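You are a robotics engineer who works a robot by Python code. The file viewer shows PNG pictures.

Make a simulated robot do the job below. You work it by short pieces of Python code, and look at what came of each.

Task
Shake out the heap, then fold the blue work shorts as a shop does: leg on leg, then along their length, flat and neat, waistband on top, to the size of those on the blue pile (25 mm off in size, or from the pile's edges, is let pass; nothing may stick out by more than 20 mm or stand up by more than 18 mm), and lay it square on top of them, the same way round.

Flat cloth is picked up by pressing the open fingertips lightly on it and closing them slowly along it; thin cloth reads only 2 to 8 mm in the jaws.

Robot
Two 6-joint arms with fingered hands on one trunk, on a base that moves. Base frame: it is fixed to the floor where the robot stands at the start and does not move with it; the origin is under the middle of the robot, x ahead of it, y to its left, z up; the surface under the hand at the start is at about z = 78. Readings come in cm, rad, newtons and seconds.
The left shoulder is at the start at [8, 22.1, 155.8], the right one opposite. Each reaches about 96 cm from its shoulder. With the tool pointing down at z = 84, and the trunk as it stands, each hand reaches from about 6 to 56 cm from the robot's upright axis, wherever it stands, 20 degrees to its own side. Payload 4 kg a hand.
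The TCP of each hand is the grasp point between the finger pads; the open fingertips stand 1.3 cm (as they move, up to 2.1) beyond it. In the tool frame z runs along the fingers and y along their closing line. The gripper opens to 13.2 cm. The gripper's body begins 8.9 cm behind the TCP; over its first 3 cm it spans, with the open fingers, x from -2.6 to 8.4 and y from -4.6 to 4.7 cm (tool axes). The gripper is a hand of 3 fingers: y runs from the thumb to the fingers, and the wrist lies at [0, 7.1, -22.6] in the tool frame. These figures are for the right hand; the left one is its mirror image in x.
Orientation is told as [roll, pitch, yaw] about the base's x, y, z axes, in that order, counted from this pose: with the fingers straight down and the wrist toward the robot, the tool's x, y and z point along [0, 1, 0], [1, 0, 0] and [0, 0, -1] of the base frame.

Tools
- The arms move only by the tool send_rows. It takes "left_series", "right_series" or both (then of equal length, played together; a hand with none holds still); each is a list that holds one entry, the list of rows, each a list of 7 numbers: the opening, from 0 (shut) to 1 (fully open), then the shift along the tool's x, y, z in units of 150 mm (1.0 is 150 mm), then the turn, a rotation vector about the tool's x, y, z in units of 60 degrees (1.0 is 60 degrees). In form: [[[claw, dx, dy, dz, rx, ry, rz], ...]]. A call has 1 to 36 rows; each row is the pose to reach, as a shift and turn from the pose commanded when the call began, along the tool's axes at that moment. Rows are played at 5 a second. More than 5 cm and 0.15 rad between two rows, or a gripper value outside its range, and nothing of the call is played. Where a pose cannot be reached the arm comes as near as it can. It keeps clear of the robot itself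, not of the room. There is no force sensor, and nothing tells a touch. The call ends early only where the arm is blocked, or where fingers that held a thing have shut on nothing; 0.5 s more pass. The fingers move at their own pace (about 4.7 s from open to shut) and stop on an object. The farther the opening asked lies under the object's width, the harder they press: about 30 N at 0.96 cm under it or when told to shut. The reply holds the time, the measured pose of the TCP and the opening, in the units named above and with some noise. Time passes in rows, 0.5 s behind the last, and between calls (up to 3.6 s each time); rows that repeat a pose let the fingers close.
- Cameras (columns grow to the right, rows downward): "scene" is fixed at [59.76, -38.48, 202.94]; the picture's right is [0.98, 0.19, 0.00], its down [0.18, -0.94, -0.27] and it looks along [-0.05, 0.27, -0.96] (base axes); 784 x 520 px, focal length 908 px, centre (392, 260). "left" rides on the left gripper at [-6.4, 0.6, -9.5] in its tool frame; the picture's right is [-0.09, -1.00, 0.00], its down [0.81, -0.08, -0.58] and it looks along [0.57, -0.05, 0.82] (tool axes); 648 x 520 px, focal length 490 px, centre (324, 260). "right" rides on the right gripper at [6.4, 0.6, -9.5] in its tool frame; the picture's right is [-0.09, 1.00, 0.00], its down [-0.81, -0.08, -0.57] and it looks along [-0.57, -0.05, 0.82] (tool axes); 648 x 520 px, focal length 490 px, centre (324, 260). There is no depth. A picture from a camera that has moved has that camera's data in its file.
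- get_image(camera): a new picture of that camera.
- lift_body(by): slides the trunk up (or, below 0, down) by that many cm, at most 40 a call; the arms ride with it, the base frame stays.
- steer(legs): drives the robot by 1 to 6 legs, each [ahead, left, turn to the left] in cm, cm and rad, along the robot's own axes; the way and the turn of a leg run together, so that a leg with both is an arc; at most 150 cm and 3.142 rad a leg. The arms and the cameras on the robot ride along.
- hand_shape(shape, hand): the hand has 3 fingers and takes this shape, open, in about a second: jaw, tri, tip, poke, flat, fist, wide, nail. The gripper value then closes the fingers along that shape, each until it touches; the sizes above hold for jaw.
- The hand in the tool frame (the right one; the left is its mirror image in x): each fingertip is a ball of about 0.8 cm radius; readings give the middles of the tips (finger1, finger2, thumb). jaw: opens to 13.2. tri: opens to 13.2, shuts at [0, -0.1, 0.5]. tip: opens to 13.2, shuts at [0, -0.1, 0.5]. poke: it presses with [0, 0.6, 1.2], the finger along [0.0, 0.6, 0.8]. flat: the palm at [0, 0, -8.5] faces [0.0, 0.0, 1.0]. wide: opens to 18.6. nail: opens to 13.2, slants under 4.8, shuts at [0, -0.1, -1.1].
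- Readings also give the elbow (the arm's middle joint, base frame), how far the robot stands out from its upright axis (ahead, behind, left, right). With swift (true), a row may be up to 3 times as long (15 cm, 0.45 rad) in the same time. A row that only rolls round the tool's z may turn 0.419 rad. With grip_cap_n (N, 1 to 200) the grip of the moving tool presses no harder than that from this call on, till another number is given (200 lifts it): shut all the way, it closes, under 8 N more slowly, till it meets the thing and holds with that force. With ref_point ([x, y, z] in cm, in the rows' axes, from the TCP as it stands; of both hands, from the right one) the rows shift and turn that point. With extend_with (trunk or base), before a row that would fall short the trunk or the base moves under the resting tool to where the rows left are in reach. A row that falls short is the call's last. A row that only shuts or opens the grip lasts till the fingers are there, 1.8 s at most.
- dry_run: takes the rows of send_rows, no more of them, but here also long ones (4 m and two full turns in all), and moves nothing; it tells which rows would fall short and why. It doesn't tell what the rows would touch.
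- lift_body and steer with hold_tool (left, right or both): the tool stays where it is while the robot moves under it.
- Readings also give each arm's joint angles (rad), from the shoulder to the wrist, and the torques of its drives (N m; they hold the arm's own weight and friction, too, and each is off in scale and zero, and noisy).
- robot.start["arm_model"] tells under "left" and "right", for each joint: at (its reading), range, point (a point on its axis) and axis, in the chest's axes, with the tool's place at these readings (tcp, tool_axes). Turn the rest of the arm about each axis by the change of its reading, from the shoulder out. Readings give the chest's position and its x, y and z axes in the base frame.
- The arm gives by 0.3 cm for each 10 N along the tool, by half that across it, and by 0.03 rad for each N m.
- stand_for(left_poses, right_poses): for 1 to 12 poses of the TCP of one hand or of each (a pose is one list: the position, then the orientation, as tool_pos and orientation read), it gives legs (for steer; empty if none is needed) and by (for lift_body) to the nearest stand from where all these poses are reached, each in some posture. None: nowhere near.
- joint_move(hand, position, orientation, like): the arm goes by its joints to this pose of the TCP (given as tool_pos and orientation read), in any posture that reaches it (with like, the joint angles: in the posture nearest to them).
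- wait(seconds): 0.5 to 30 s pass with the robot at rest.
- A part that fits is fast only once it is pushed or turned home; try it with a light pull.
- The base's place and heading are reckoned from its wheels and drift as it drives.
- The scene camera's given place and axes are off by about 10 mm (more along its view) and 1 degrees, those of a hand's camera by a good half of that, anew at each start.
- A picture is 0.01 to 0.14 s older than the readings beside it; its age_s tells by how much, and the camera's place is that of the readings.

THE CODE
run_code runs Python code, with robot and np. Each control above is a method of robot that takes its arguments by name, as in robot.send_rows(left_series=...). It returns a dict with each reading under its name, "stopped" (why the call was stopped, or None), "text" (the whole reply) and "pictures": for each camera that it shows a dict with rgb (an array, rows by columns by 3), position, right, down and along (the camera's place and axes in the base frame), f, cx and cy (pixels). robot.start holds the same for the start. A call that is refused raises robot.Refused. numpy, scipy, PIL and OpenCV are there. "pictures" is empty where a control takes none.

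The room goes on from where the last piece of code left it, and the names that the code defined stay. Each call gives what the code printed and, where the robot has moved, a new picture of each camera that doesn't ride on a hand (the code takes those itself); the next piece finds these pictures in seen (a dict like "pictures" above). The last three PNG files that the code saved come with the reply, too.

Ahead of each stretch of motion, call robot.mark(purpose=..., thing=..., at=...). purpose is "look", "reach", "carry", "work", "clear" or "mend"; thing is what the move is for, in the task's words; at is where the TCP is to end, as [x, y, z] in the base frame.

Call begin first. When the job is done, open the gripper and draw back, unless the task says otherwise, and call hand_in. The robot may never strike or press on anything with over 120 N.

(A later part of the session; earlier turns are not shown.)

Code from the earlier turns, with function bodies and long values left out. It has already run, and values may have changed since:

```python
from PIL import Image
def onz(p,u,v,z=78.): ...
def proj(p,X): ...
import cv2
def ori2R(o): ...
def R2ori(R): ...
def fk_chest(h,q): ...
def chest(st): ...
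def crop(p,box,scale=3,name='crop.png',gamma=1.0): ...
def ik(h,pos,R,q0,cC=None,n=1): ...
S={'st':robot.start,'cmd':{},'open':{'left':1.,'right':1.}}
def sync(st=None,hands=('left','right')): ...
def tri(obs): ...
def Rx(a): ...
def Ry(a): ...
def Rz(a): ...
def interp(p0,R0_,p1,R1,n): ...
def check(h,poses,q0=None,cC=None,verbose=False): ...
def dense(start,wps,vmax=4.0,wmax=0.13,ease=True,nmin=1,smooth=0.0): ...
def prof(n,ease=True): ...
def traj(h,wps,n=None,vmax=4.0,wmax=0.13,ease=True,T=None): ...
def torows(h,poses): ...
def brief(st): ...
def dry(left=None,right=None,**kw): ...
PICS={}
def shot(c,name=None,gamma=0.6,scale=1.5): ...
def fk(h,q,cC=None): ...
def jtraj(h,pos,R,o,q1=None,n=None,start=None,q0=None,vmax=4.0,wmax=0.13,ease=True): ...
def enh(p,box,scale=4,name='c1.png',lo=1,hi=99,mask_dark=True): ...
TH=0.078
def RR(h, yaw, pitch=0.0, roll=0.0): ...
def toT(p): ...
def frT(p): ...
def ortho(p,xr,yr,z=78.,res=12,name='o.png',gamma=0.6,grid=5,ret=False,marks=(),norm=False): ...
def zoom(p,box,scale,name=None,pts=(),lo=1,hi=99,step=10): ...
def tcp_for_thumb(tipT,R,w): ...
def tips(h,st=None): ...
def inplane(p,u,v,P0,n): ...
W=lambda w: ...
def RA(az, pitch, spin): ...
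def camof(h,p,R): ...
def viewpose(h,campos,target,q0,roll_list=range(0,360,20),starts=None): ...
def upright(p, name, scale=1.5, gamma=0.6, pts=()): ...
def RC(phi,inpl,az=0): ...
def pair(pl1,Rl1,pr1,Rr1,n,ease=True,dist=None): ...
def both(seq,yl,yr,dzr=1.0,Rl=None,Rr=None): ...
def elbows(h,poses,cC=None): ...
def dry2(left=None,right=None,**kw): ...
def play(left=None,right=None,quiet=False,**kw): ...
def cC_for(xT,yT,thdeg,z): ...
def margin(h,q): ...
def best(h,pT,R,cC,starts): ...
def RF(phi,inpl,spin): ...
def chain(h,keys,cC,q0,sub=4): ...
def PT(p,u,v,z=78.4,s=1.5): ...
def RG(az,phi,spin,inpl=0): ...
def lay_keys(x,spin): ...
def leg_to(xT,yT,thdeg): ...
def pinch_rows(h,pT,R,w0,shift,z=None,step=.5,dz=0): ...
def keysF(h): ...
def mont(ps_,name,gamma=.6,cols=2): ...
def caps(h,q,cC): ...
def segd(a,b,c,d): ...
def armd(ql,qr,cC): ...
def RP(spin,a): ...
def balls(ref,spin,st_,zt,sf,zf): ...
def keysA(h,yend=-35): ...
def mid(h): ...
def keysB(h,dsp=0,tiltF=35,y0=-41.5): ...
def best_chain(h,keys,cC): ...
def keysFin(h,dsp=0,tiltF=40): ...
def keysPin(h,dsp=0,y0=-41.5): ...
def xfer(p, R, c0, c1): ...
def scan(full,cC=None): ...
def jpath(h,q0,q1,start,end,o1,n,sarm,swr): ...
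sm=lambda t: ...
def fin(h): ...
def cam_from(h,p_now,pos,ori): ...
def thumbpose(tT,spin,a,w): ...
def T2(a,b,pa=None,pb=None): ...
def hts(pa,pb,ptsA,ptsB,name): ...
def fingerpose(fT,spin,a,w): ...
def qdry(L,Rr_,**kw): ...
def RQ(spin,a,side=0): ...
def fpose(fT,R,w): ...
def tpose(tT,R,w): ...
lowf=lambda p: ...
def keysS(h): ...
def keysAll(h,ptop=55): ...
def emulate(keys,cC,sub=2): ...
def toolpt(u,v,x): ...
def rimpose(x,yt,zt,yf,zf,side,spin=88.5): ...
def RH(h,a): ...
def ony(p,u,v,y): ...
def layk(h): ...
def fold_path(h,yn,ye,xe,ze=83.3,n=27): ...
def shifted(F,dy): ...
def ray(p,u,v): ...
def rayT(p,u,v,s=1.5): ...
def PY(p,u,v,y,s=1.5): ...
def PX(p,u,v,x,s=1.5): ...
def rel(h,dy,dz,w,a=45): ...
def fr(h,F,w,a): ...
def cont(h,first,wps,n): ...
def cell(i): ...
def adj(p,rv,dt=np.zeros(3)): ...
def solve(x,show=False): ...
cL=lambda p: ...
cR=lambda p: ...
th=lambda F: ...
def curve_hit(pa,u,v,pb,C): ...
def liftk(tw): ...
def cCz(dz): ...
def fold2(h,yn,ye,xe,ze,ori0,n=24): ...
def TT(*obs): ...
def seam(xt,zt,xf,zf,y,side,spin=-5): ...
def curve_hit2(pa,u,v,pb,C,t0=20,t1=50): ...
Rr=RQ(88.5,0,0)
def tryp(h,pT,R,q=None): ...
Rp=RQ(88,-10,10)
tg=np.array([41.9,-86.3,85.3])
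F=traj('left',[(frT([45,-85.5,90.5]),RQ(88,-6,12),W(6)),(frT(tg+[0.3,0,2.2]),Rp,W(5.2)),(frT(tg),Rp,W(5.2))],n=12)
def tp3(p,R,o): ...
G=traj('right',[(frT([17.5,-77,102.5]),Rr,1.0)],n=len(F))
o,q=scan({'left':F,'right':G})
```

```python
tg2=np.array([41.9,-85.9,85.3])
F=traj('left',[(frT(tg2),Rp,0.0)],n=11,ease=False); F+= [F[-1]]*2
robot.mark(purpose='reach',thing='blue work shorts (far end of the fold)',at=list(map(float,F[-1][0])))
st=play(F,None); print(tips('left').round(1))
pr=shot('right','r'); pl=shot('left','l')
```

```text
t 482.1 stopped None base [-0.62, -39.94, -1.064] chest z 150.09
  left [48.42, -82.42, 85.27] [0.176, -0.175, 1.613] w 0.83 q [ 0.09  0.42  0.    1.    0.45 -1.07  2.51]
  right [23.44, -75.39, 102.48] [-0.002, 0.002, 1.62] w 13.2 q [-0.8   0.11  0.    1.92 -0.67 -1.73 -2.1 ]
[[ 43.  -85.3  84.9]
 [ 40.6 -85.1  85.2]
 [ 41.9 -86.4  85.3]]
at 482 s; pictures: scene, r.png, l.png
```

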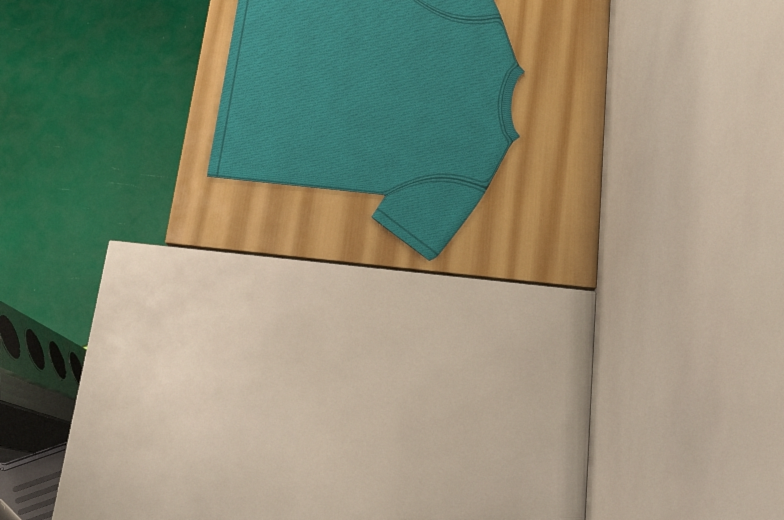

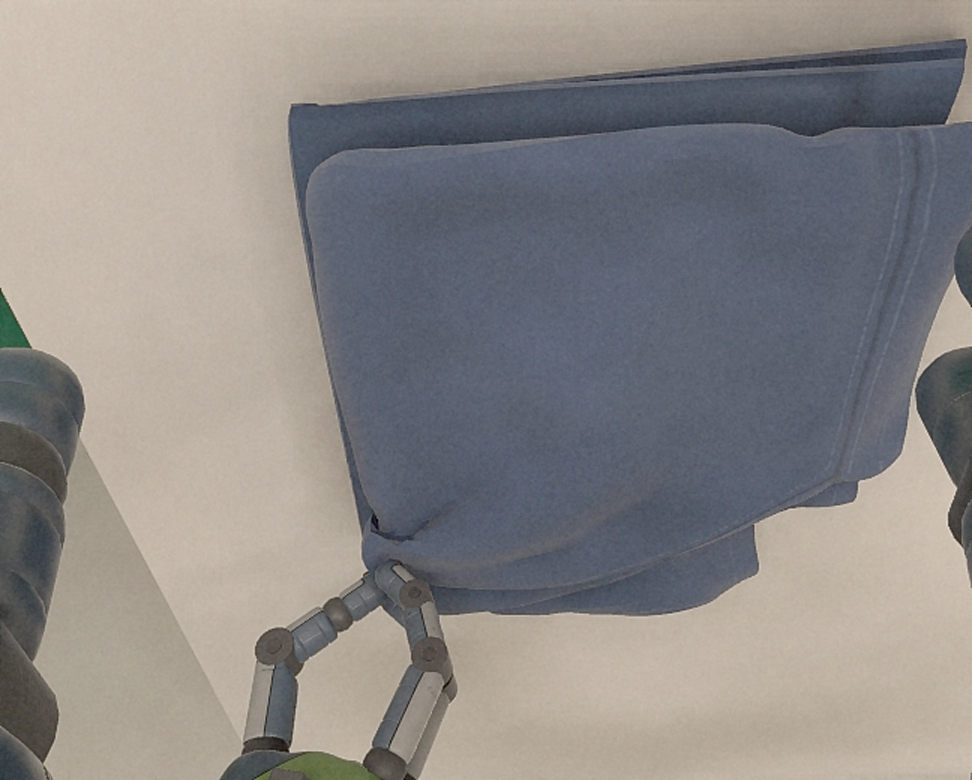

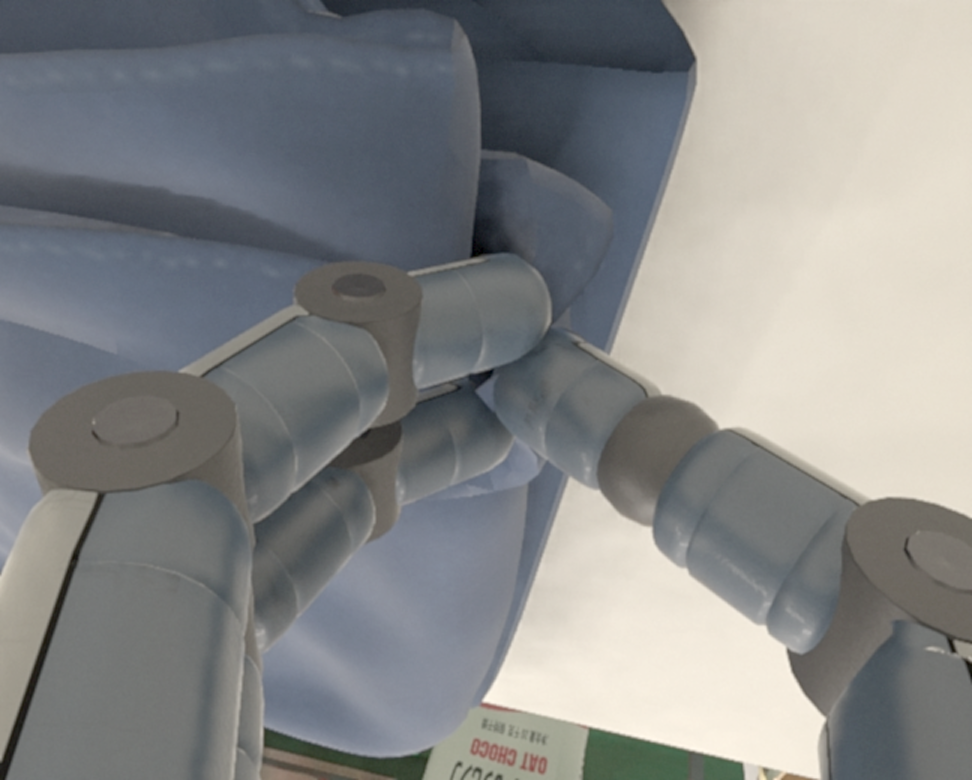

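```python
tg3=np.array([44.3,-86.4,85.0])
F=traj('left',[(frT(tg3),Rp,0.0)],n=7)
robot.mark(purpose='work',thing='blue work shorts (smooth the pleat)',at=list(map(float,F[-1][0])))
st=play(F,None); print(tips('left').round(1))
pr=shot('right','r'); pl=shot('left','l')
zoom(pr,(200,300,400,440),5,'z.png')
```

```text
t 484.3 stopped None base [-0.62, -39.94, -1.064] chest z 150.09
  left [50.9, -82.68, 85.0] [0.176, -0.175, 1.613] w 0.77 q [ 0.13  0.49  0.    0.88  0.47 -1.04  2.45]
  right [23.43, -75.38, 102.49] [-0.002, 0.003, 1.62] w 13.2 q [-0.8   0.11  0.    1.92 -0.67 -1.73 -2.1 ]
[[ 45.4 -85.9  84.7]
 [ 43.  -85.6  85. ]
 [ 44.3 -86.8  85. ]]
at 485 s; pictures: scene, r.png, l.png, z.png
```

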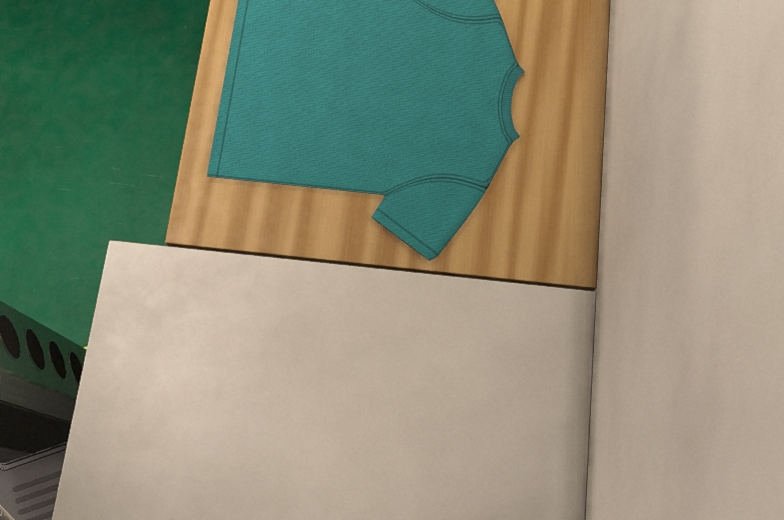

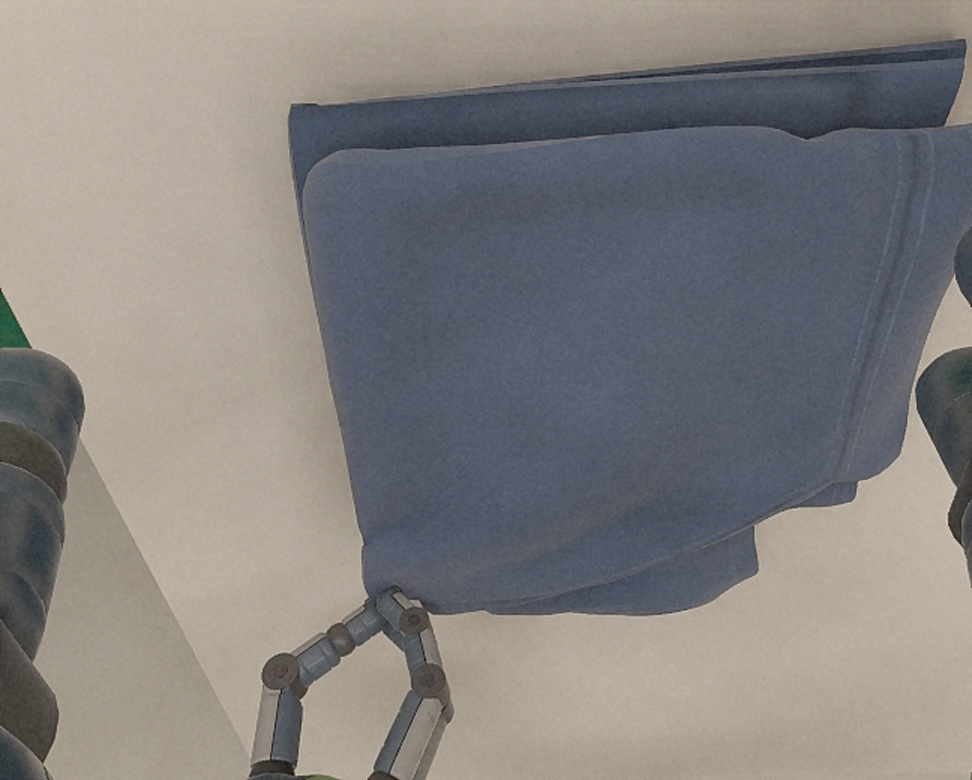

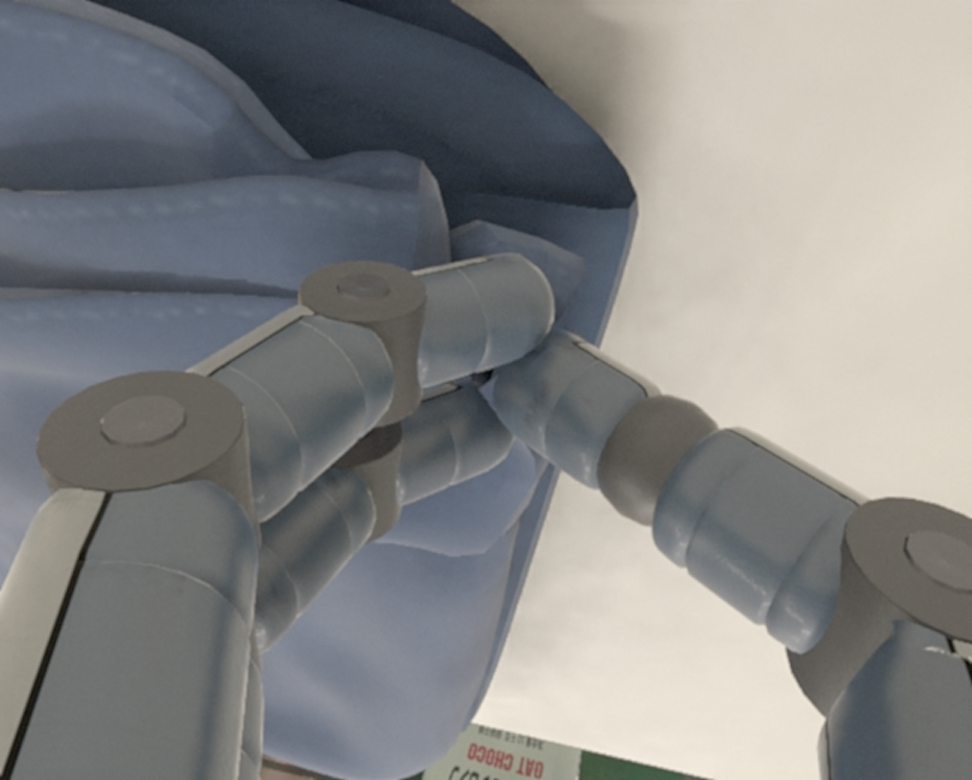

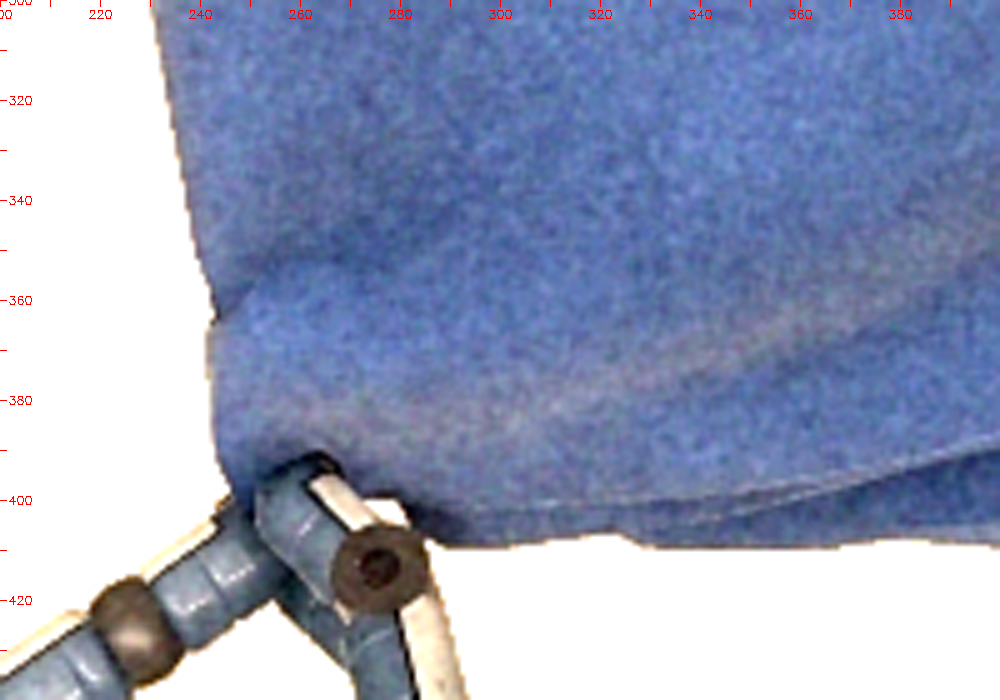

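```python
PICS['f_r']=pr; PICS['f_l']=pl
tg4=np.array([45.3,-86.9,83.7])
F=traj('left',[(frT(tg4),Rp,0.0)],n=6)
st=play(F,None); print(tips('left').round(1))
pr=shot('right','r'); pl=shot('left','l')
zoom(pr,(200,300,400,440),5,'z.png')
```

```text
t 486.3 stopped None base [-0.62, -39.94, -1.064] chest z 150.09
  left [51.94, -83.08, 83.7] [0.176, -0.176, 1.613] w 0.77 q [ 0.14  0.56  0.    0.73  0.5  -0.97  2.39]
  right [23.44, -75.38, 102.48] [-0.002, 0.003, 1.62] w 13.2 q [-0.8   0.11  0.    1.92 -0.67 -1.73 -2.1 ]
[[ 46.4 -86.3  83.4]
 [ 44.  -86.1  83.7]
 [ 45.3 -87.3  83.7]]
at 487 s; pictures: scene, r.png, l.png, z.png
```

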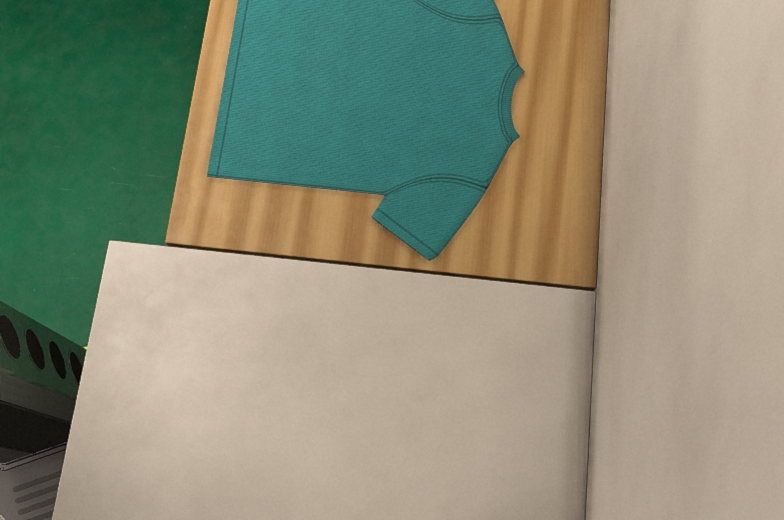

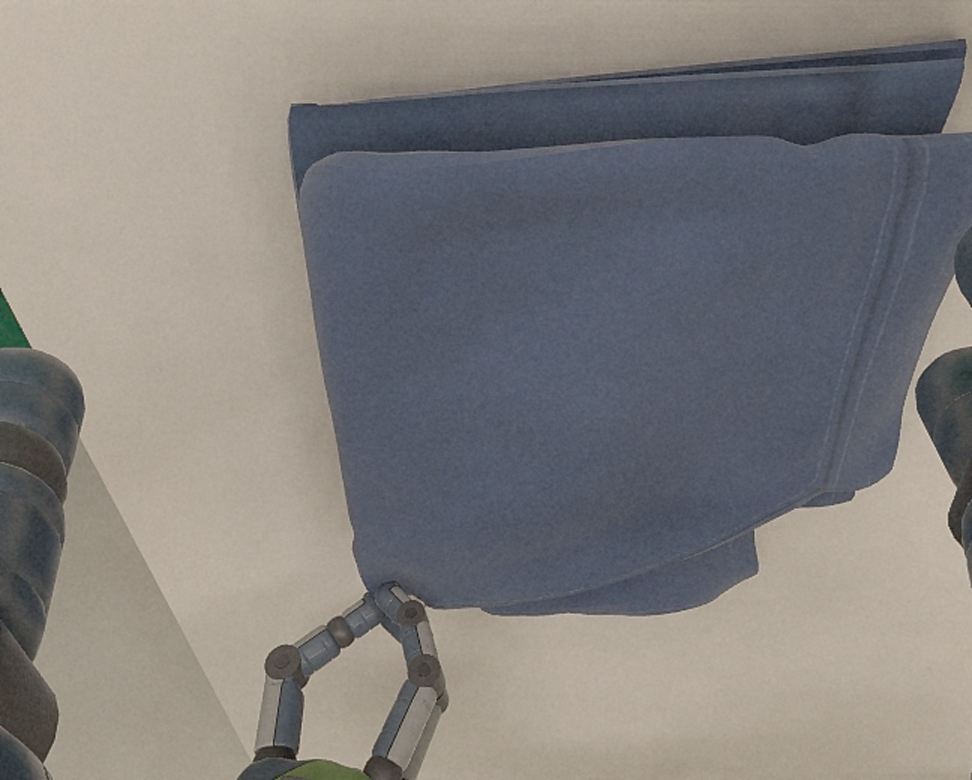

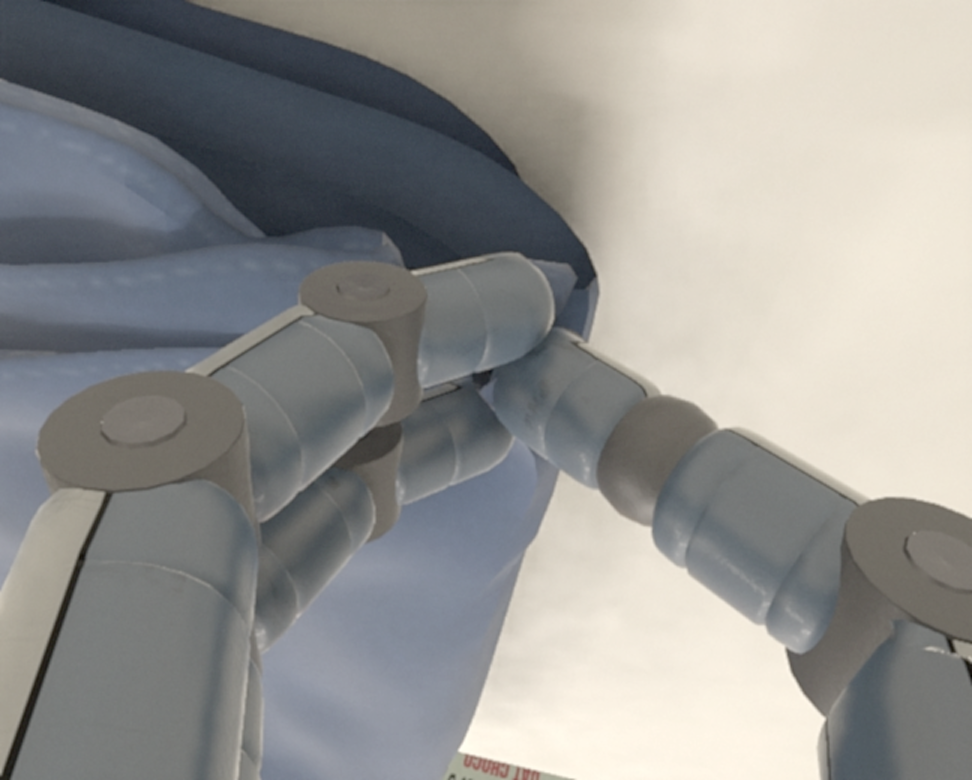

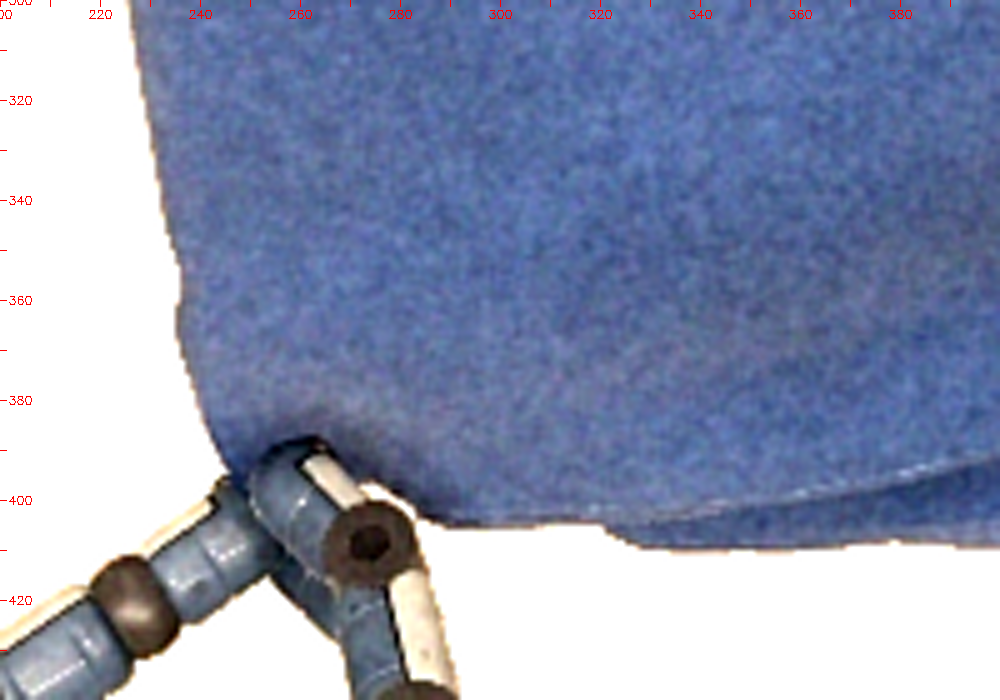

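```python
f0=toT(S['cmd']['left'][0]+Rp@np.array([0,.4+.8,.5])); print(f0)
F=traj('left',[fpose(f0+[0,0,.2],Rp,3.6)],n=7,ease=False)
F=cont('left',F,[fpose(f0+[0.6,0.3,3.5],Rp,5),(frT([53,-79,91.5]),RQ(88,0,18),W(9.5))],11)
print([tp3(*f) for f in F[::4]])
o,q=scan({'left':F,'right':[S['cmd']['right']+(S['open']['right'],)]*len(F)}); print(o.max(0),o.min(0),q['left'].round(2))
if dry2(F,None):
    robot.mark(purpose='clear',thing='blue work shorts',at=list(map(float,F[-1][0])))
    st=play(F,None)
    pr=shot('right','r'); pl=shot('left','l'); PICS['g_r']=pr; PICS['g_l']=pl
    a=zoom(pl,(0,20,540,440),2.3); Image.fromarray(a[::-1,::-1]).save('z.png')
```

```text
[ 45.26 -85.63  83.42]
[[[44.1, -86.0, 83.6], [46.4, -86.0, 83.2], [45.2, -88.2, 83.1]], [[44.1, -85.7, 83.8], [46.4, -85.7, 83.3], [45.1, -90.0, 82.9]], [[44.5, -85.4, 85.9], [46.8, -85.4, 85.5], [45.4, -91.5, 84.7]], [[47.9, -80.1, 89.1], [50.2, -80.1, 88.5], [48.7, -88.7, 88.1]], [[51.5, -74.0, 91.2], [53.8, -74.1, 90.5], [52.3, -85.0, 90.8]]]
[14.95  0.    0.03 91.5 ] [ 7.63  0.    0.   83.66] [ 0.43  0.44  0.    1.1   0.73 -1.33  2.25]
t 490.6 stopped None base [-0.62, -39.94, -1.064] chest z 150.09
  left [58.98, -74.63, 91.5] [0.314, -0.003, 1.609] w 9.5 q [ 0.43  0.42  0.    1.13  0.73 -1.35  2.26]
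  right [23.48, -75.37, 102.48] [-0.002, 0.003, 1.62] w 13.2 q [-0.8   0.11  0.    1.92 -0.67 -1.73 -2.1 ]
at 491 s; pictures: scene, r.png, l.png, z.png
```

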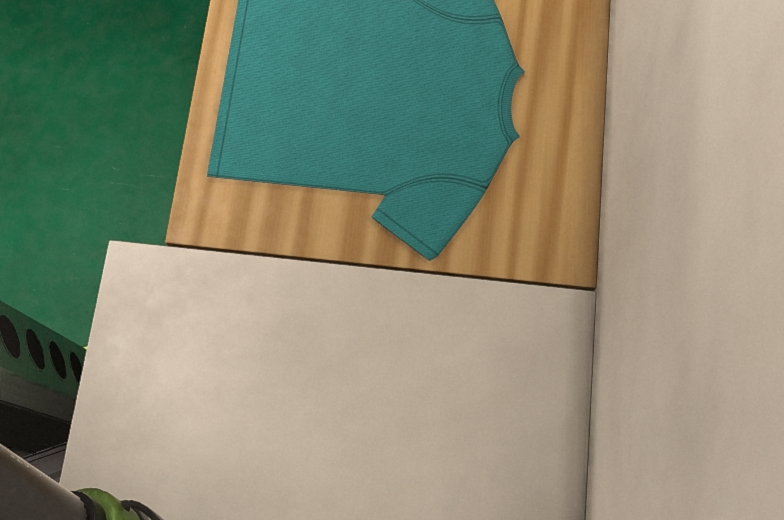

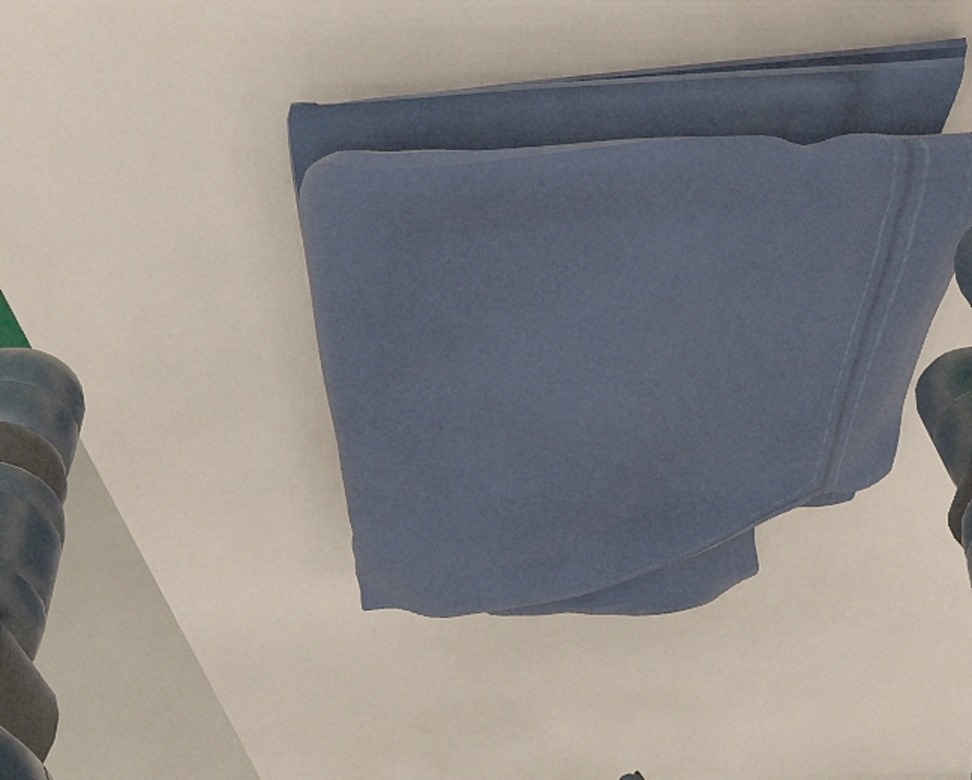

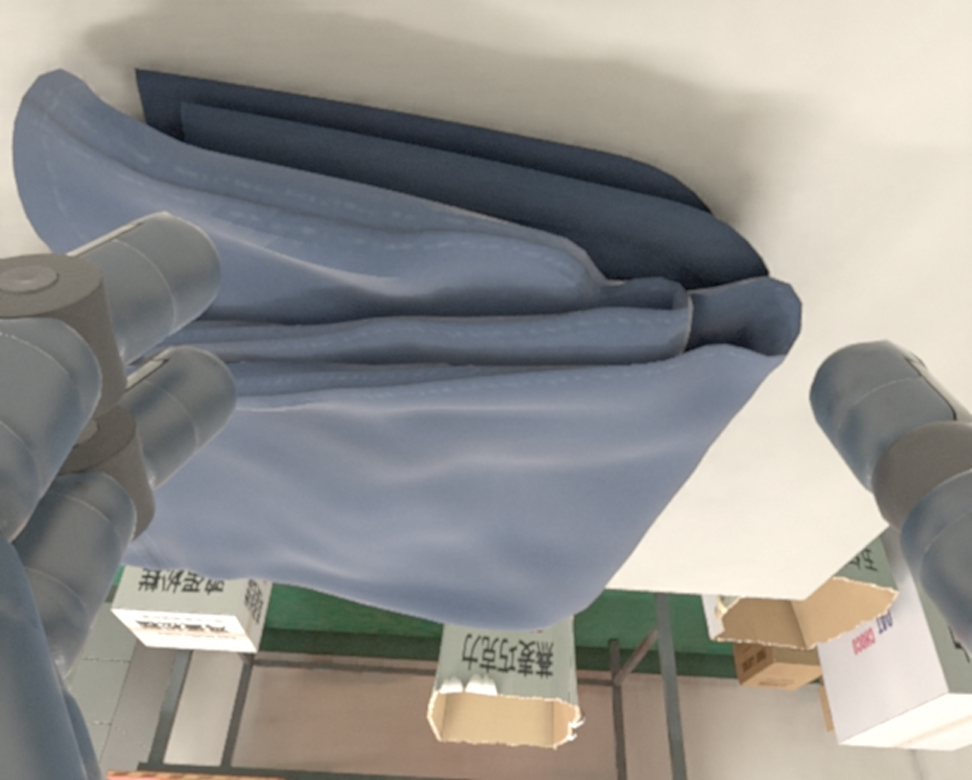

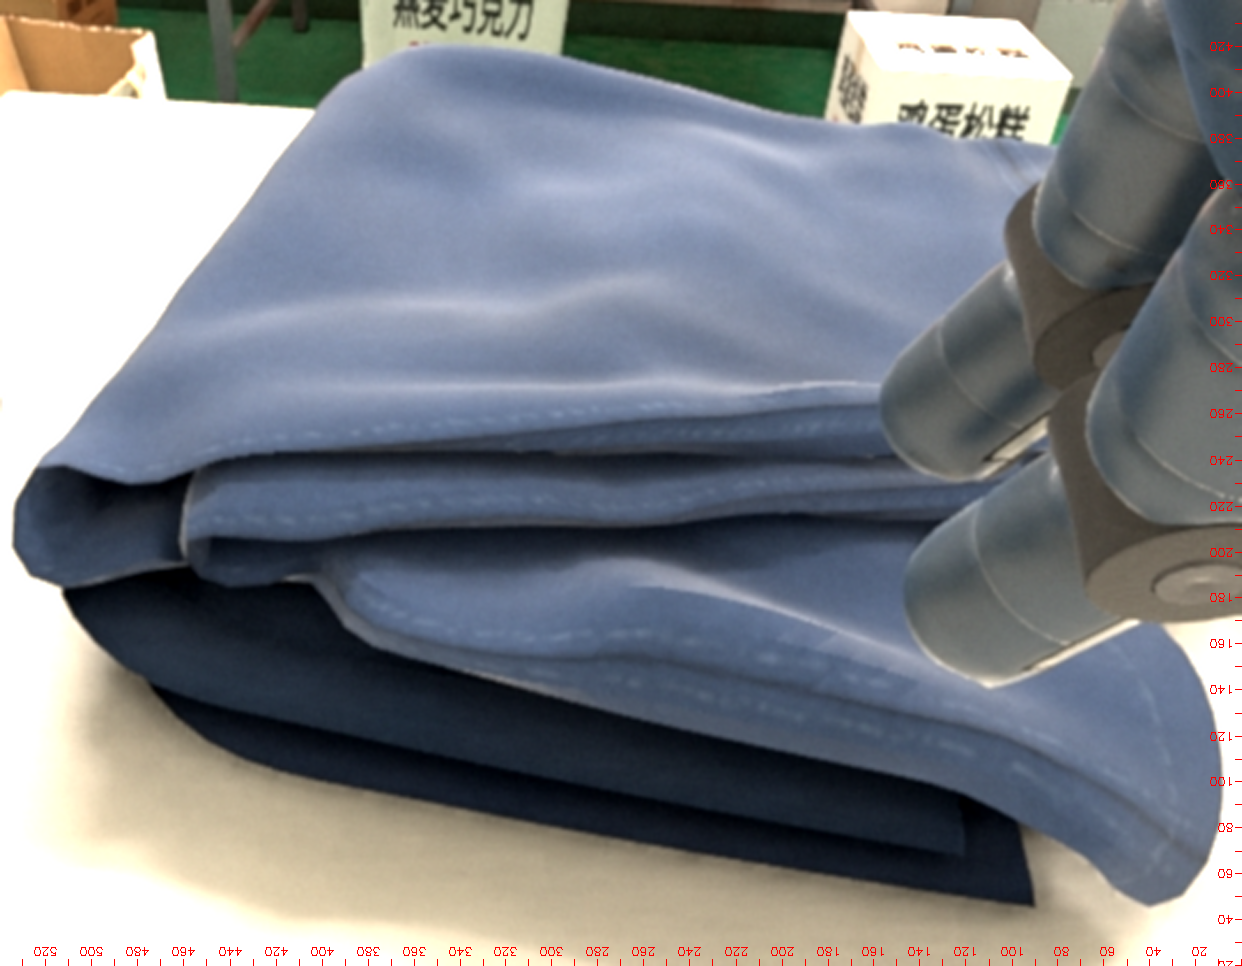

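```python
zoom(pr,(220,370,520,425),4,'z.png')
C=np.array([(355,560),(361,610),(385,608),(405,609),(425,615),(445,617),(490,611),(530,604),(570,594),(610,582),(650,568),(700,551),(750,525)])/1.5
for u,v in [(801,320),(783,355),(750,349),(725,345),(690,350),(650,361),(560,365),(470,375),(400,388),(300,400)]:
    print('outer',(u,v),curve_hit2(cL(pl),u/1.5,v/1.5,cR(pr),C,12,40))
# near edge
print('near edge heights by left silhouette')
Cn=np.array([(300,190),(305,175),(318,160),(338,151),(400,154),(480,153),(560,146),(650,138),(750,135),(806,145),(860,133),(930,134),(972,133)])/1.5
for u,v in [(600,597),(575,615),(540,627),(480,627),(420,618),(350,600),(280,582),(215,577),(160,568)]:
    print('near',(u,v),curve_hit2(cL(pl),u/1.5,v/1.5,cR(pr),Cn,25,60))
p=cR(pr)
print('pile near', [PT(p,u,v,80.5).round(1).tolist() for u,v in [(289,106),(600,86),(800,70),(963,58)]])
print('lower pile near', [PT(p,u,v,79.2).round(1).tolist() for u,v in [(600,77),(965,39)]])
print('mine near', [PT(p,u,v,83).round(1).tolist() for u,v in Cn*1.5])
ortho(p,(14,54),(-94,-52),z=83,res=20,name='o.png')
```

```text
outer (801, 320) (0.0, array([ 46. , -87.9,  83.3]))
outer (783, 355) (0.1, array([ 44.4, -87.9,  83.3]))
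outer (750, 349) (0.1, array([ 45.2, -86.5,  83.9]))
outer (725, 345) (0.1, array([ 45.3, -85.7,  83.9]))
outer (690, 350) (0.0, array([ 45.4, -84.6,  84.2]))
outer (650, 361) (0.1, array([ 45.3, -83.4,  84.7]))
outer (560, 365) (0.2, array([ 45. , -80.7,  84.8]))
outer (470, 375) (0.2, array([ 44.4, -78.1,  85. ]))
outer (400, 388) (0.4, array([ 43.7, -75.9,  85.1]))
outer (300, 400) (0.1, array([ 42.6, -72.6,  85. ]))
near edge heights by left silhouette
near (600, 597) (10.4, array([ 20.9, -86.1,  82.3]))
near (575, 615) (0.2, array([ 19.9, -84.8,  83.1]))
near (540, 627) (0.3, array([ 19.1, -82.8,  83.7]))
near (480, 627) (0.2, array([ 19.5, -79.3,  84. ]))
near (420, 618) (0.5, array([ 19.7, -75.8,  83.8]))
near (350, 600) (0.9, array([ 20. , -71.6,  83.1]))
near (280, 582) (0.5, array([ 20.5, -67.5,  82.5]))
near (215, 577) (0.4, array([ 21. , -63.8,  82.7]))
near (160, 568) (0.3, array([ 21.3, -60.7,  82.5]))
pile near [[17.9, -85.5, 80.5], [18.5, -72.9, 80.5], [18.8, -64.9, 80.5], [19.1, -58.6, 80.5]]
lower pile near [[18.5, -72.7, 79.2], [18.7, -58.0, 79.2]]
mine near [[20.6, -85.2, 83.0], [20.0, -84.9, 83.0], [19.5, -84.2, 83.0], [19.2, -83.4, 83.0], [19.6, -81.0, 83.0], [19.9, -77.9, 83.0], [20.0, -74.7, 83.0], [20.1, -71.3, 83.0], [20.4, -67.5, 83.0], [21.0, -65.3, 83.0], [20.8, -63.3, 83.0], [21.1, -60.6, 83.0], [21.3, -59.0, 83.0]]
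at 491 s; pictures: z.png, o.png
```

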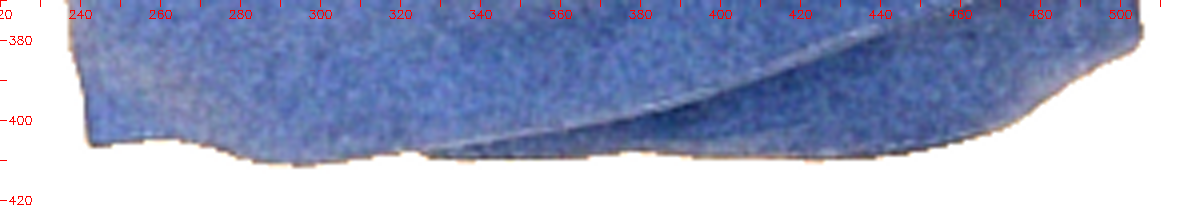

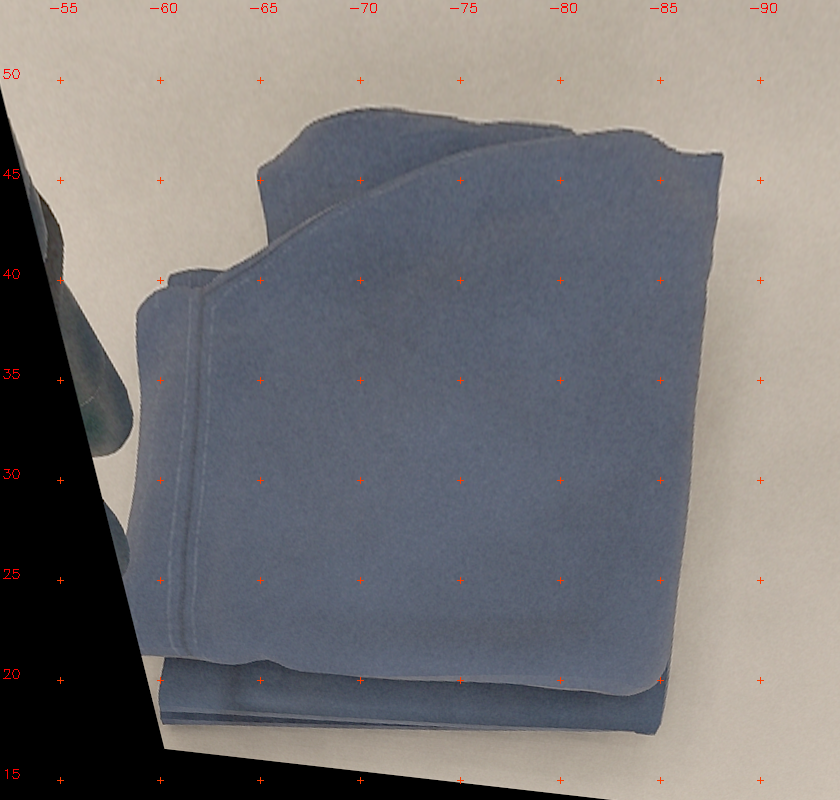

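```python
pL=cL(pl); pR=cR(pr)
print(toT(np.array(pL['position'])),toT(np.array(pR['position'])))
import matplotlib; matplotlib.use('Agg'); import matplotlib.pyplot as plt
def profile(p,y,xs,z):
    P=np.array([frT([x,y,z]) for x in xs]); uv=proj(p,P).astype(np.float32)
    g=cv2.GaussianBlur(p['rgb'].astype(np.float32),(0,0),.7)
    return uv,cv2.remap(g,uv[None,:,0]-.5,uv[None,:,1]-.5,cv2.INTER_LINEAR)[0]
def xsec(p,y,xr=(36,52),zr=(77,88),res=50):
    xs=np.arange(xr[0],xr[1],1/res); zs=np.arange(zr[1],zr[0],-1/res)
    X,Z=np.meshgrid(xs,zs); P=np.stack([X,np.full_like(X,y),Z],-1)@Rz(TH).T
    uv=proj(p,P).astype(np.float32)
    g=cv2.GaussianBlur(p['rgb'],(0,0),.6)
    return cv2.remap(g,uv[...,0]-.5,uv[...,1]-.5,cv2.INTER_CUBIC).astype(np.float32)
fig,ax=plt.subplots(2,2,figsize=(15,11))
for a_,y in zip(ax.ravel(),(-73,-76,-79,-82)):
    A=xsec(pL,y); B=xsec(pR,y)
    def nrm(A):
        g=A[...,2]; m=A[...,2]>A[...,0]; l,h=np.percentile(g[m],[1,99]); return np.clip((g-l)/(h-l+1e-6)*.8,0,1)*(m)+(~m)*1.
    a_.imshow(np.dstack([nrm(A),nrm(B),nrm(B)*.5+nrm(A)*.5]),extent=(36,52,77,88)); a_.set_title(str(y)); a_.grid(alpha=.4); a_.set_xticks(range(36,53)); a_.set_yticks(range(77,89))
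plt.tight_layout(); plt.savefig('x.png',dpi=80)
a=zoom(pl,(130,90,480,300),3.4); Image.fromarray(a[::-1,::-1]).save('z.png')
```

```text
[ 62.03 -78.43  98.68] [ 11.33 -76.42 111.92]
Traceback (most recent call last):
  File "code285", line 3, in <module>
    import matplotlib; matplotlib.use('Agg'); import matplotlib.pyplot as plt
    ^^^^^^^^^^^^^^^^^
ModuleNotFoundError: No module named 'matplotlib'
at 491 s; pictures: none, as the robot has not moved
```

```python
def xsec(p,y,xr=(38,52),zr=(78,87),res=45):
    xs=np.arange(xr[0],xr[1],1/res); zs=np.arange(zr[1],zr[0],-1/res)
    X,Z=np.meshgrid(xs,zs); P=np.stack([X,np.full_like(X,y),Z],-1)@Rz(TH).T
    uv=proj(p,P).astype(np.float32)
    g=cv2.GaussianBlur(p['rgb'],(0,0),.6)
    return cv2.remap(g,uv[...,0]-.5,uv[...,1]-.5,cv2.INTER_CUBIC).astype(np.float32)
def nrm(A):
    g=A[...,2]; m=A[...,2]>A[...,0]; l,h=np.percentile(g[m],[1,99]); return np.clip((g-l)/(h-l+1e-6)*.8,0,1)*(m)+(~m)*1.
def xpanel(pL,pR,ys,name,xr=(38,52),zr=(78,87),res=45):
    out=[]
    for y in ys:
        A=nrm(xsec(pL,y,xr,zr,res)); B=nrm(xsec(pR,y,xr,zr,res))
        im=(np.dstack([A,.5*A+.5*B,B])*255).astype(np.uint8).copy()
        for x in range(xr[0],xr[1]):
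            cv2.putText(im,str(x),(int((x-xr[0])*res)-6,im.shape[0]-4),0,.35,(0,255,0),1)
            for z in range(zr[0],zr[1]+1): cv2.circle(im,(int((x-xr[0])*res),int((zr[1]-z)*res)),1,(0,255,0),-1)
        for z in range(zr[0],zr[1]+1): cv2.putText(im,str(z),(2,int((zr[1]-z)*res)+4),0,.35,(0,255,0),1)
        cv2.putText(im,'y=%g'%y,(im.shape[1]-90,20),0,.6,(255,0,0),2); out.append(im)
    Image.fromarray(np.vstack([np.hstack(out[i:i+2]) for i in range(0,len(out),2)])).save(name)
xpanel(pL,pR,(-73,-76,-79,-82),'x.png')
a=zoom(pl,(130,90,480,300),3.4); Image.fromarray(a[::-1,::-1]).save('z.png')
```

```text
at 491 s; pictures: x.png, z.png
```

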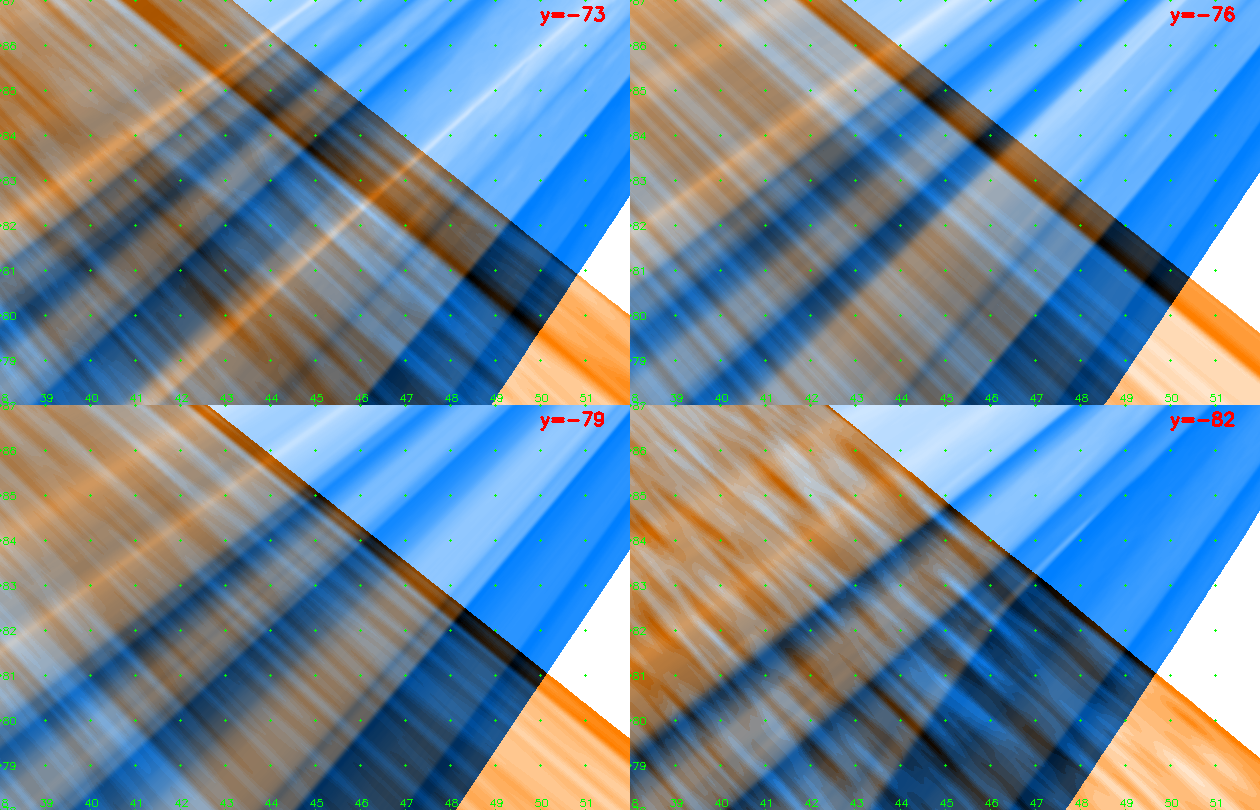

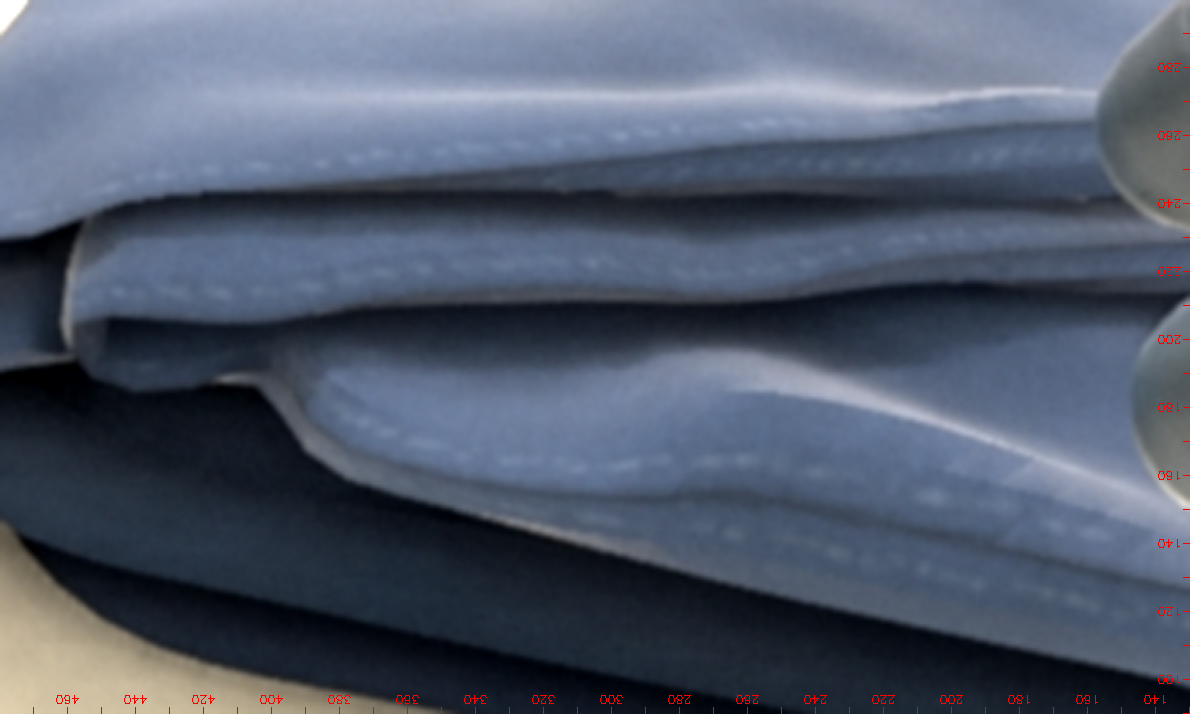

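```python
Rd=RQ(87,0,0)
G=traj('right',[(frT([23.2,-72.6,88]),Rd,W(9.5)),(frT([24.0,-72.2,84.6]),Rd,W(9)),(frT([24.0,-72.2,83.1]),Rd,W(9))],n=14,T=[6,3,3])
print([round(g[0][2],1) for g in G], tp3(*G[-1]))
o,q=scan({'right':G,'left':[S['cmd']['left']+(S['open']['left'],)]*len(G)}); print(o.max(0),o.min(0))
if dry2(None,G) and o[:,0].min()>6:
    robot.mark(purpose='reach',thing='blue work shorts (square them on the pile)',at=list(map(float,G[-1][0])))
    st=play(None,G); print(tips('right').round(2))
    pr=shot('right','r'); pl=shot('left','l'); PICS['h_r']=pr; PICS['h_l']=pl
```

```text
[np.float64(101.6), np.float64(99.7), np.float64(97.4), np.float64(95.0), np.float64(92.7), np.float64(90.3), np.float64(88.0), np.float64(86.9), np.float64(85.8), np.float64(84.7), np.float64(84.2), np.float64(83.7), np.float64(83.3), np.float64(83.1)] [[23.1, -66.8, 82.6], [25.5, -67.0, 82.6], [23.7, -77.6, 82.7]]
[14.45  0.    0.   91.5 ] [ 8.41  0.    0.   83.1 ]
t 493.8 stopped None base [-0.62, -39.94, -1.064] chest z 150.09
  left [58.98, -74.62, 91.51] [0.314, -0.003, 1.611] w 9.5 q [ 0.43  0.43  0.    1.13  0.73 -1.35  2.26]
  right [29.58, -70.08, 83.25] [-0.003, 0.005, 1.602] w 8.85 q [-0.95  0.22  0.    1.21 -0.71 -1.37 -1.58]
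[[ 23.02 -66.84  82.68]
 [ 25.45 -66.87  82.68]
 [ 23.68 -77.64  82.89]]
at 495 s; pictures: scene, r.png, l.png
```

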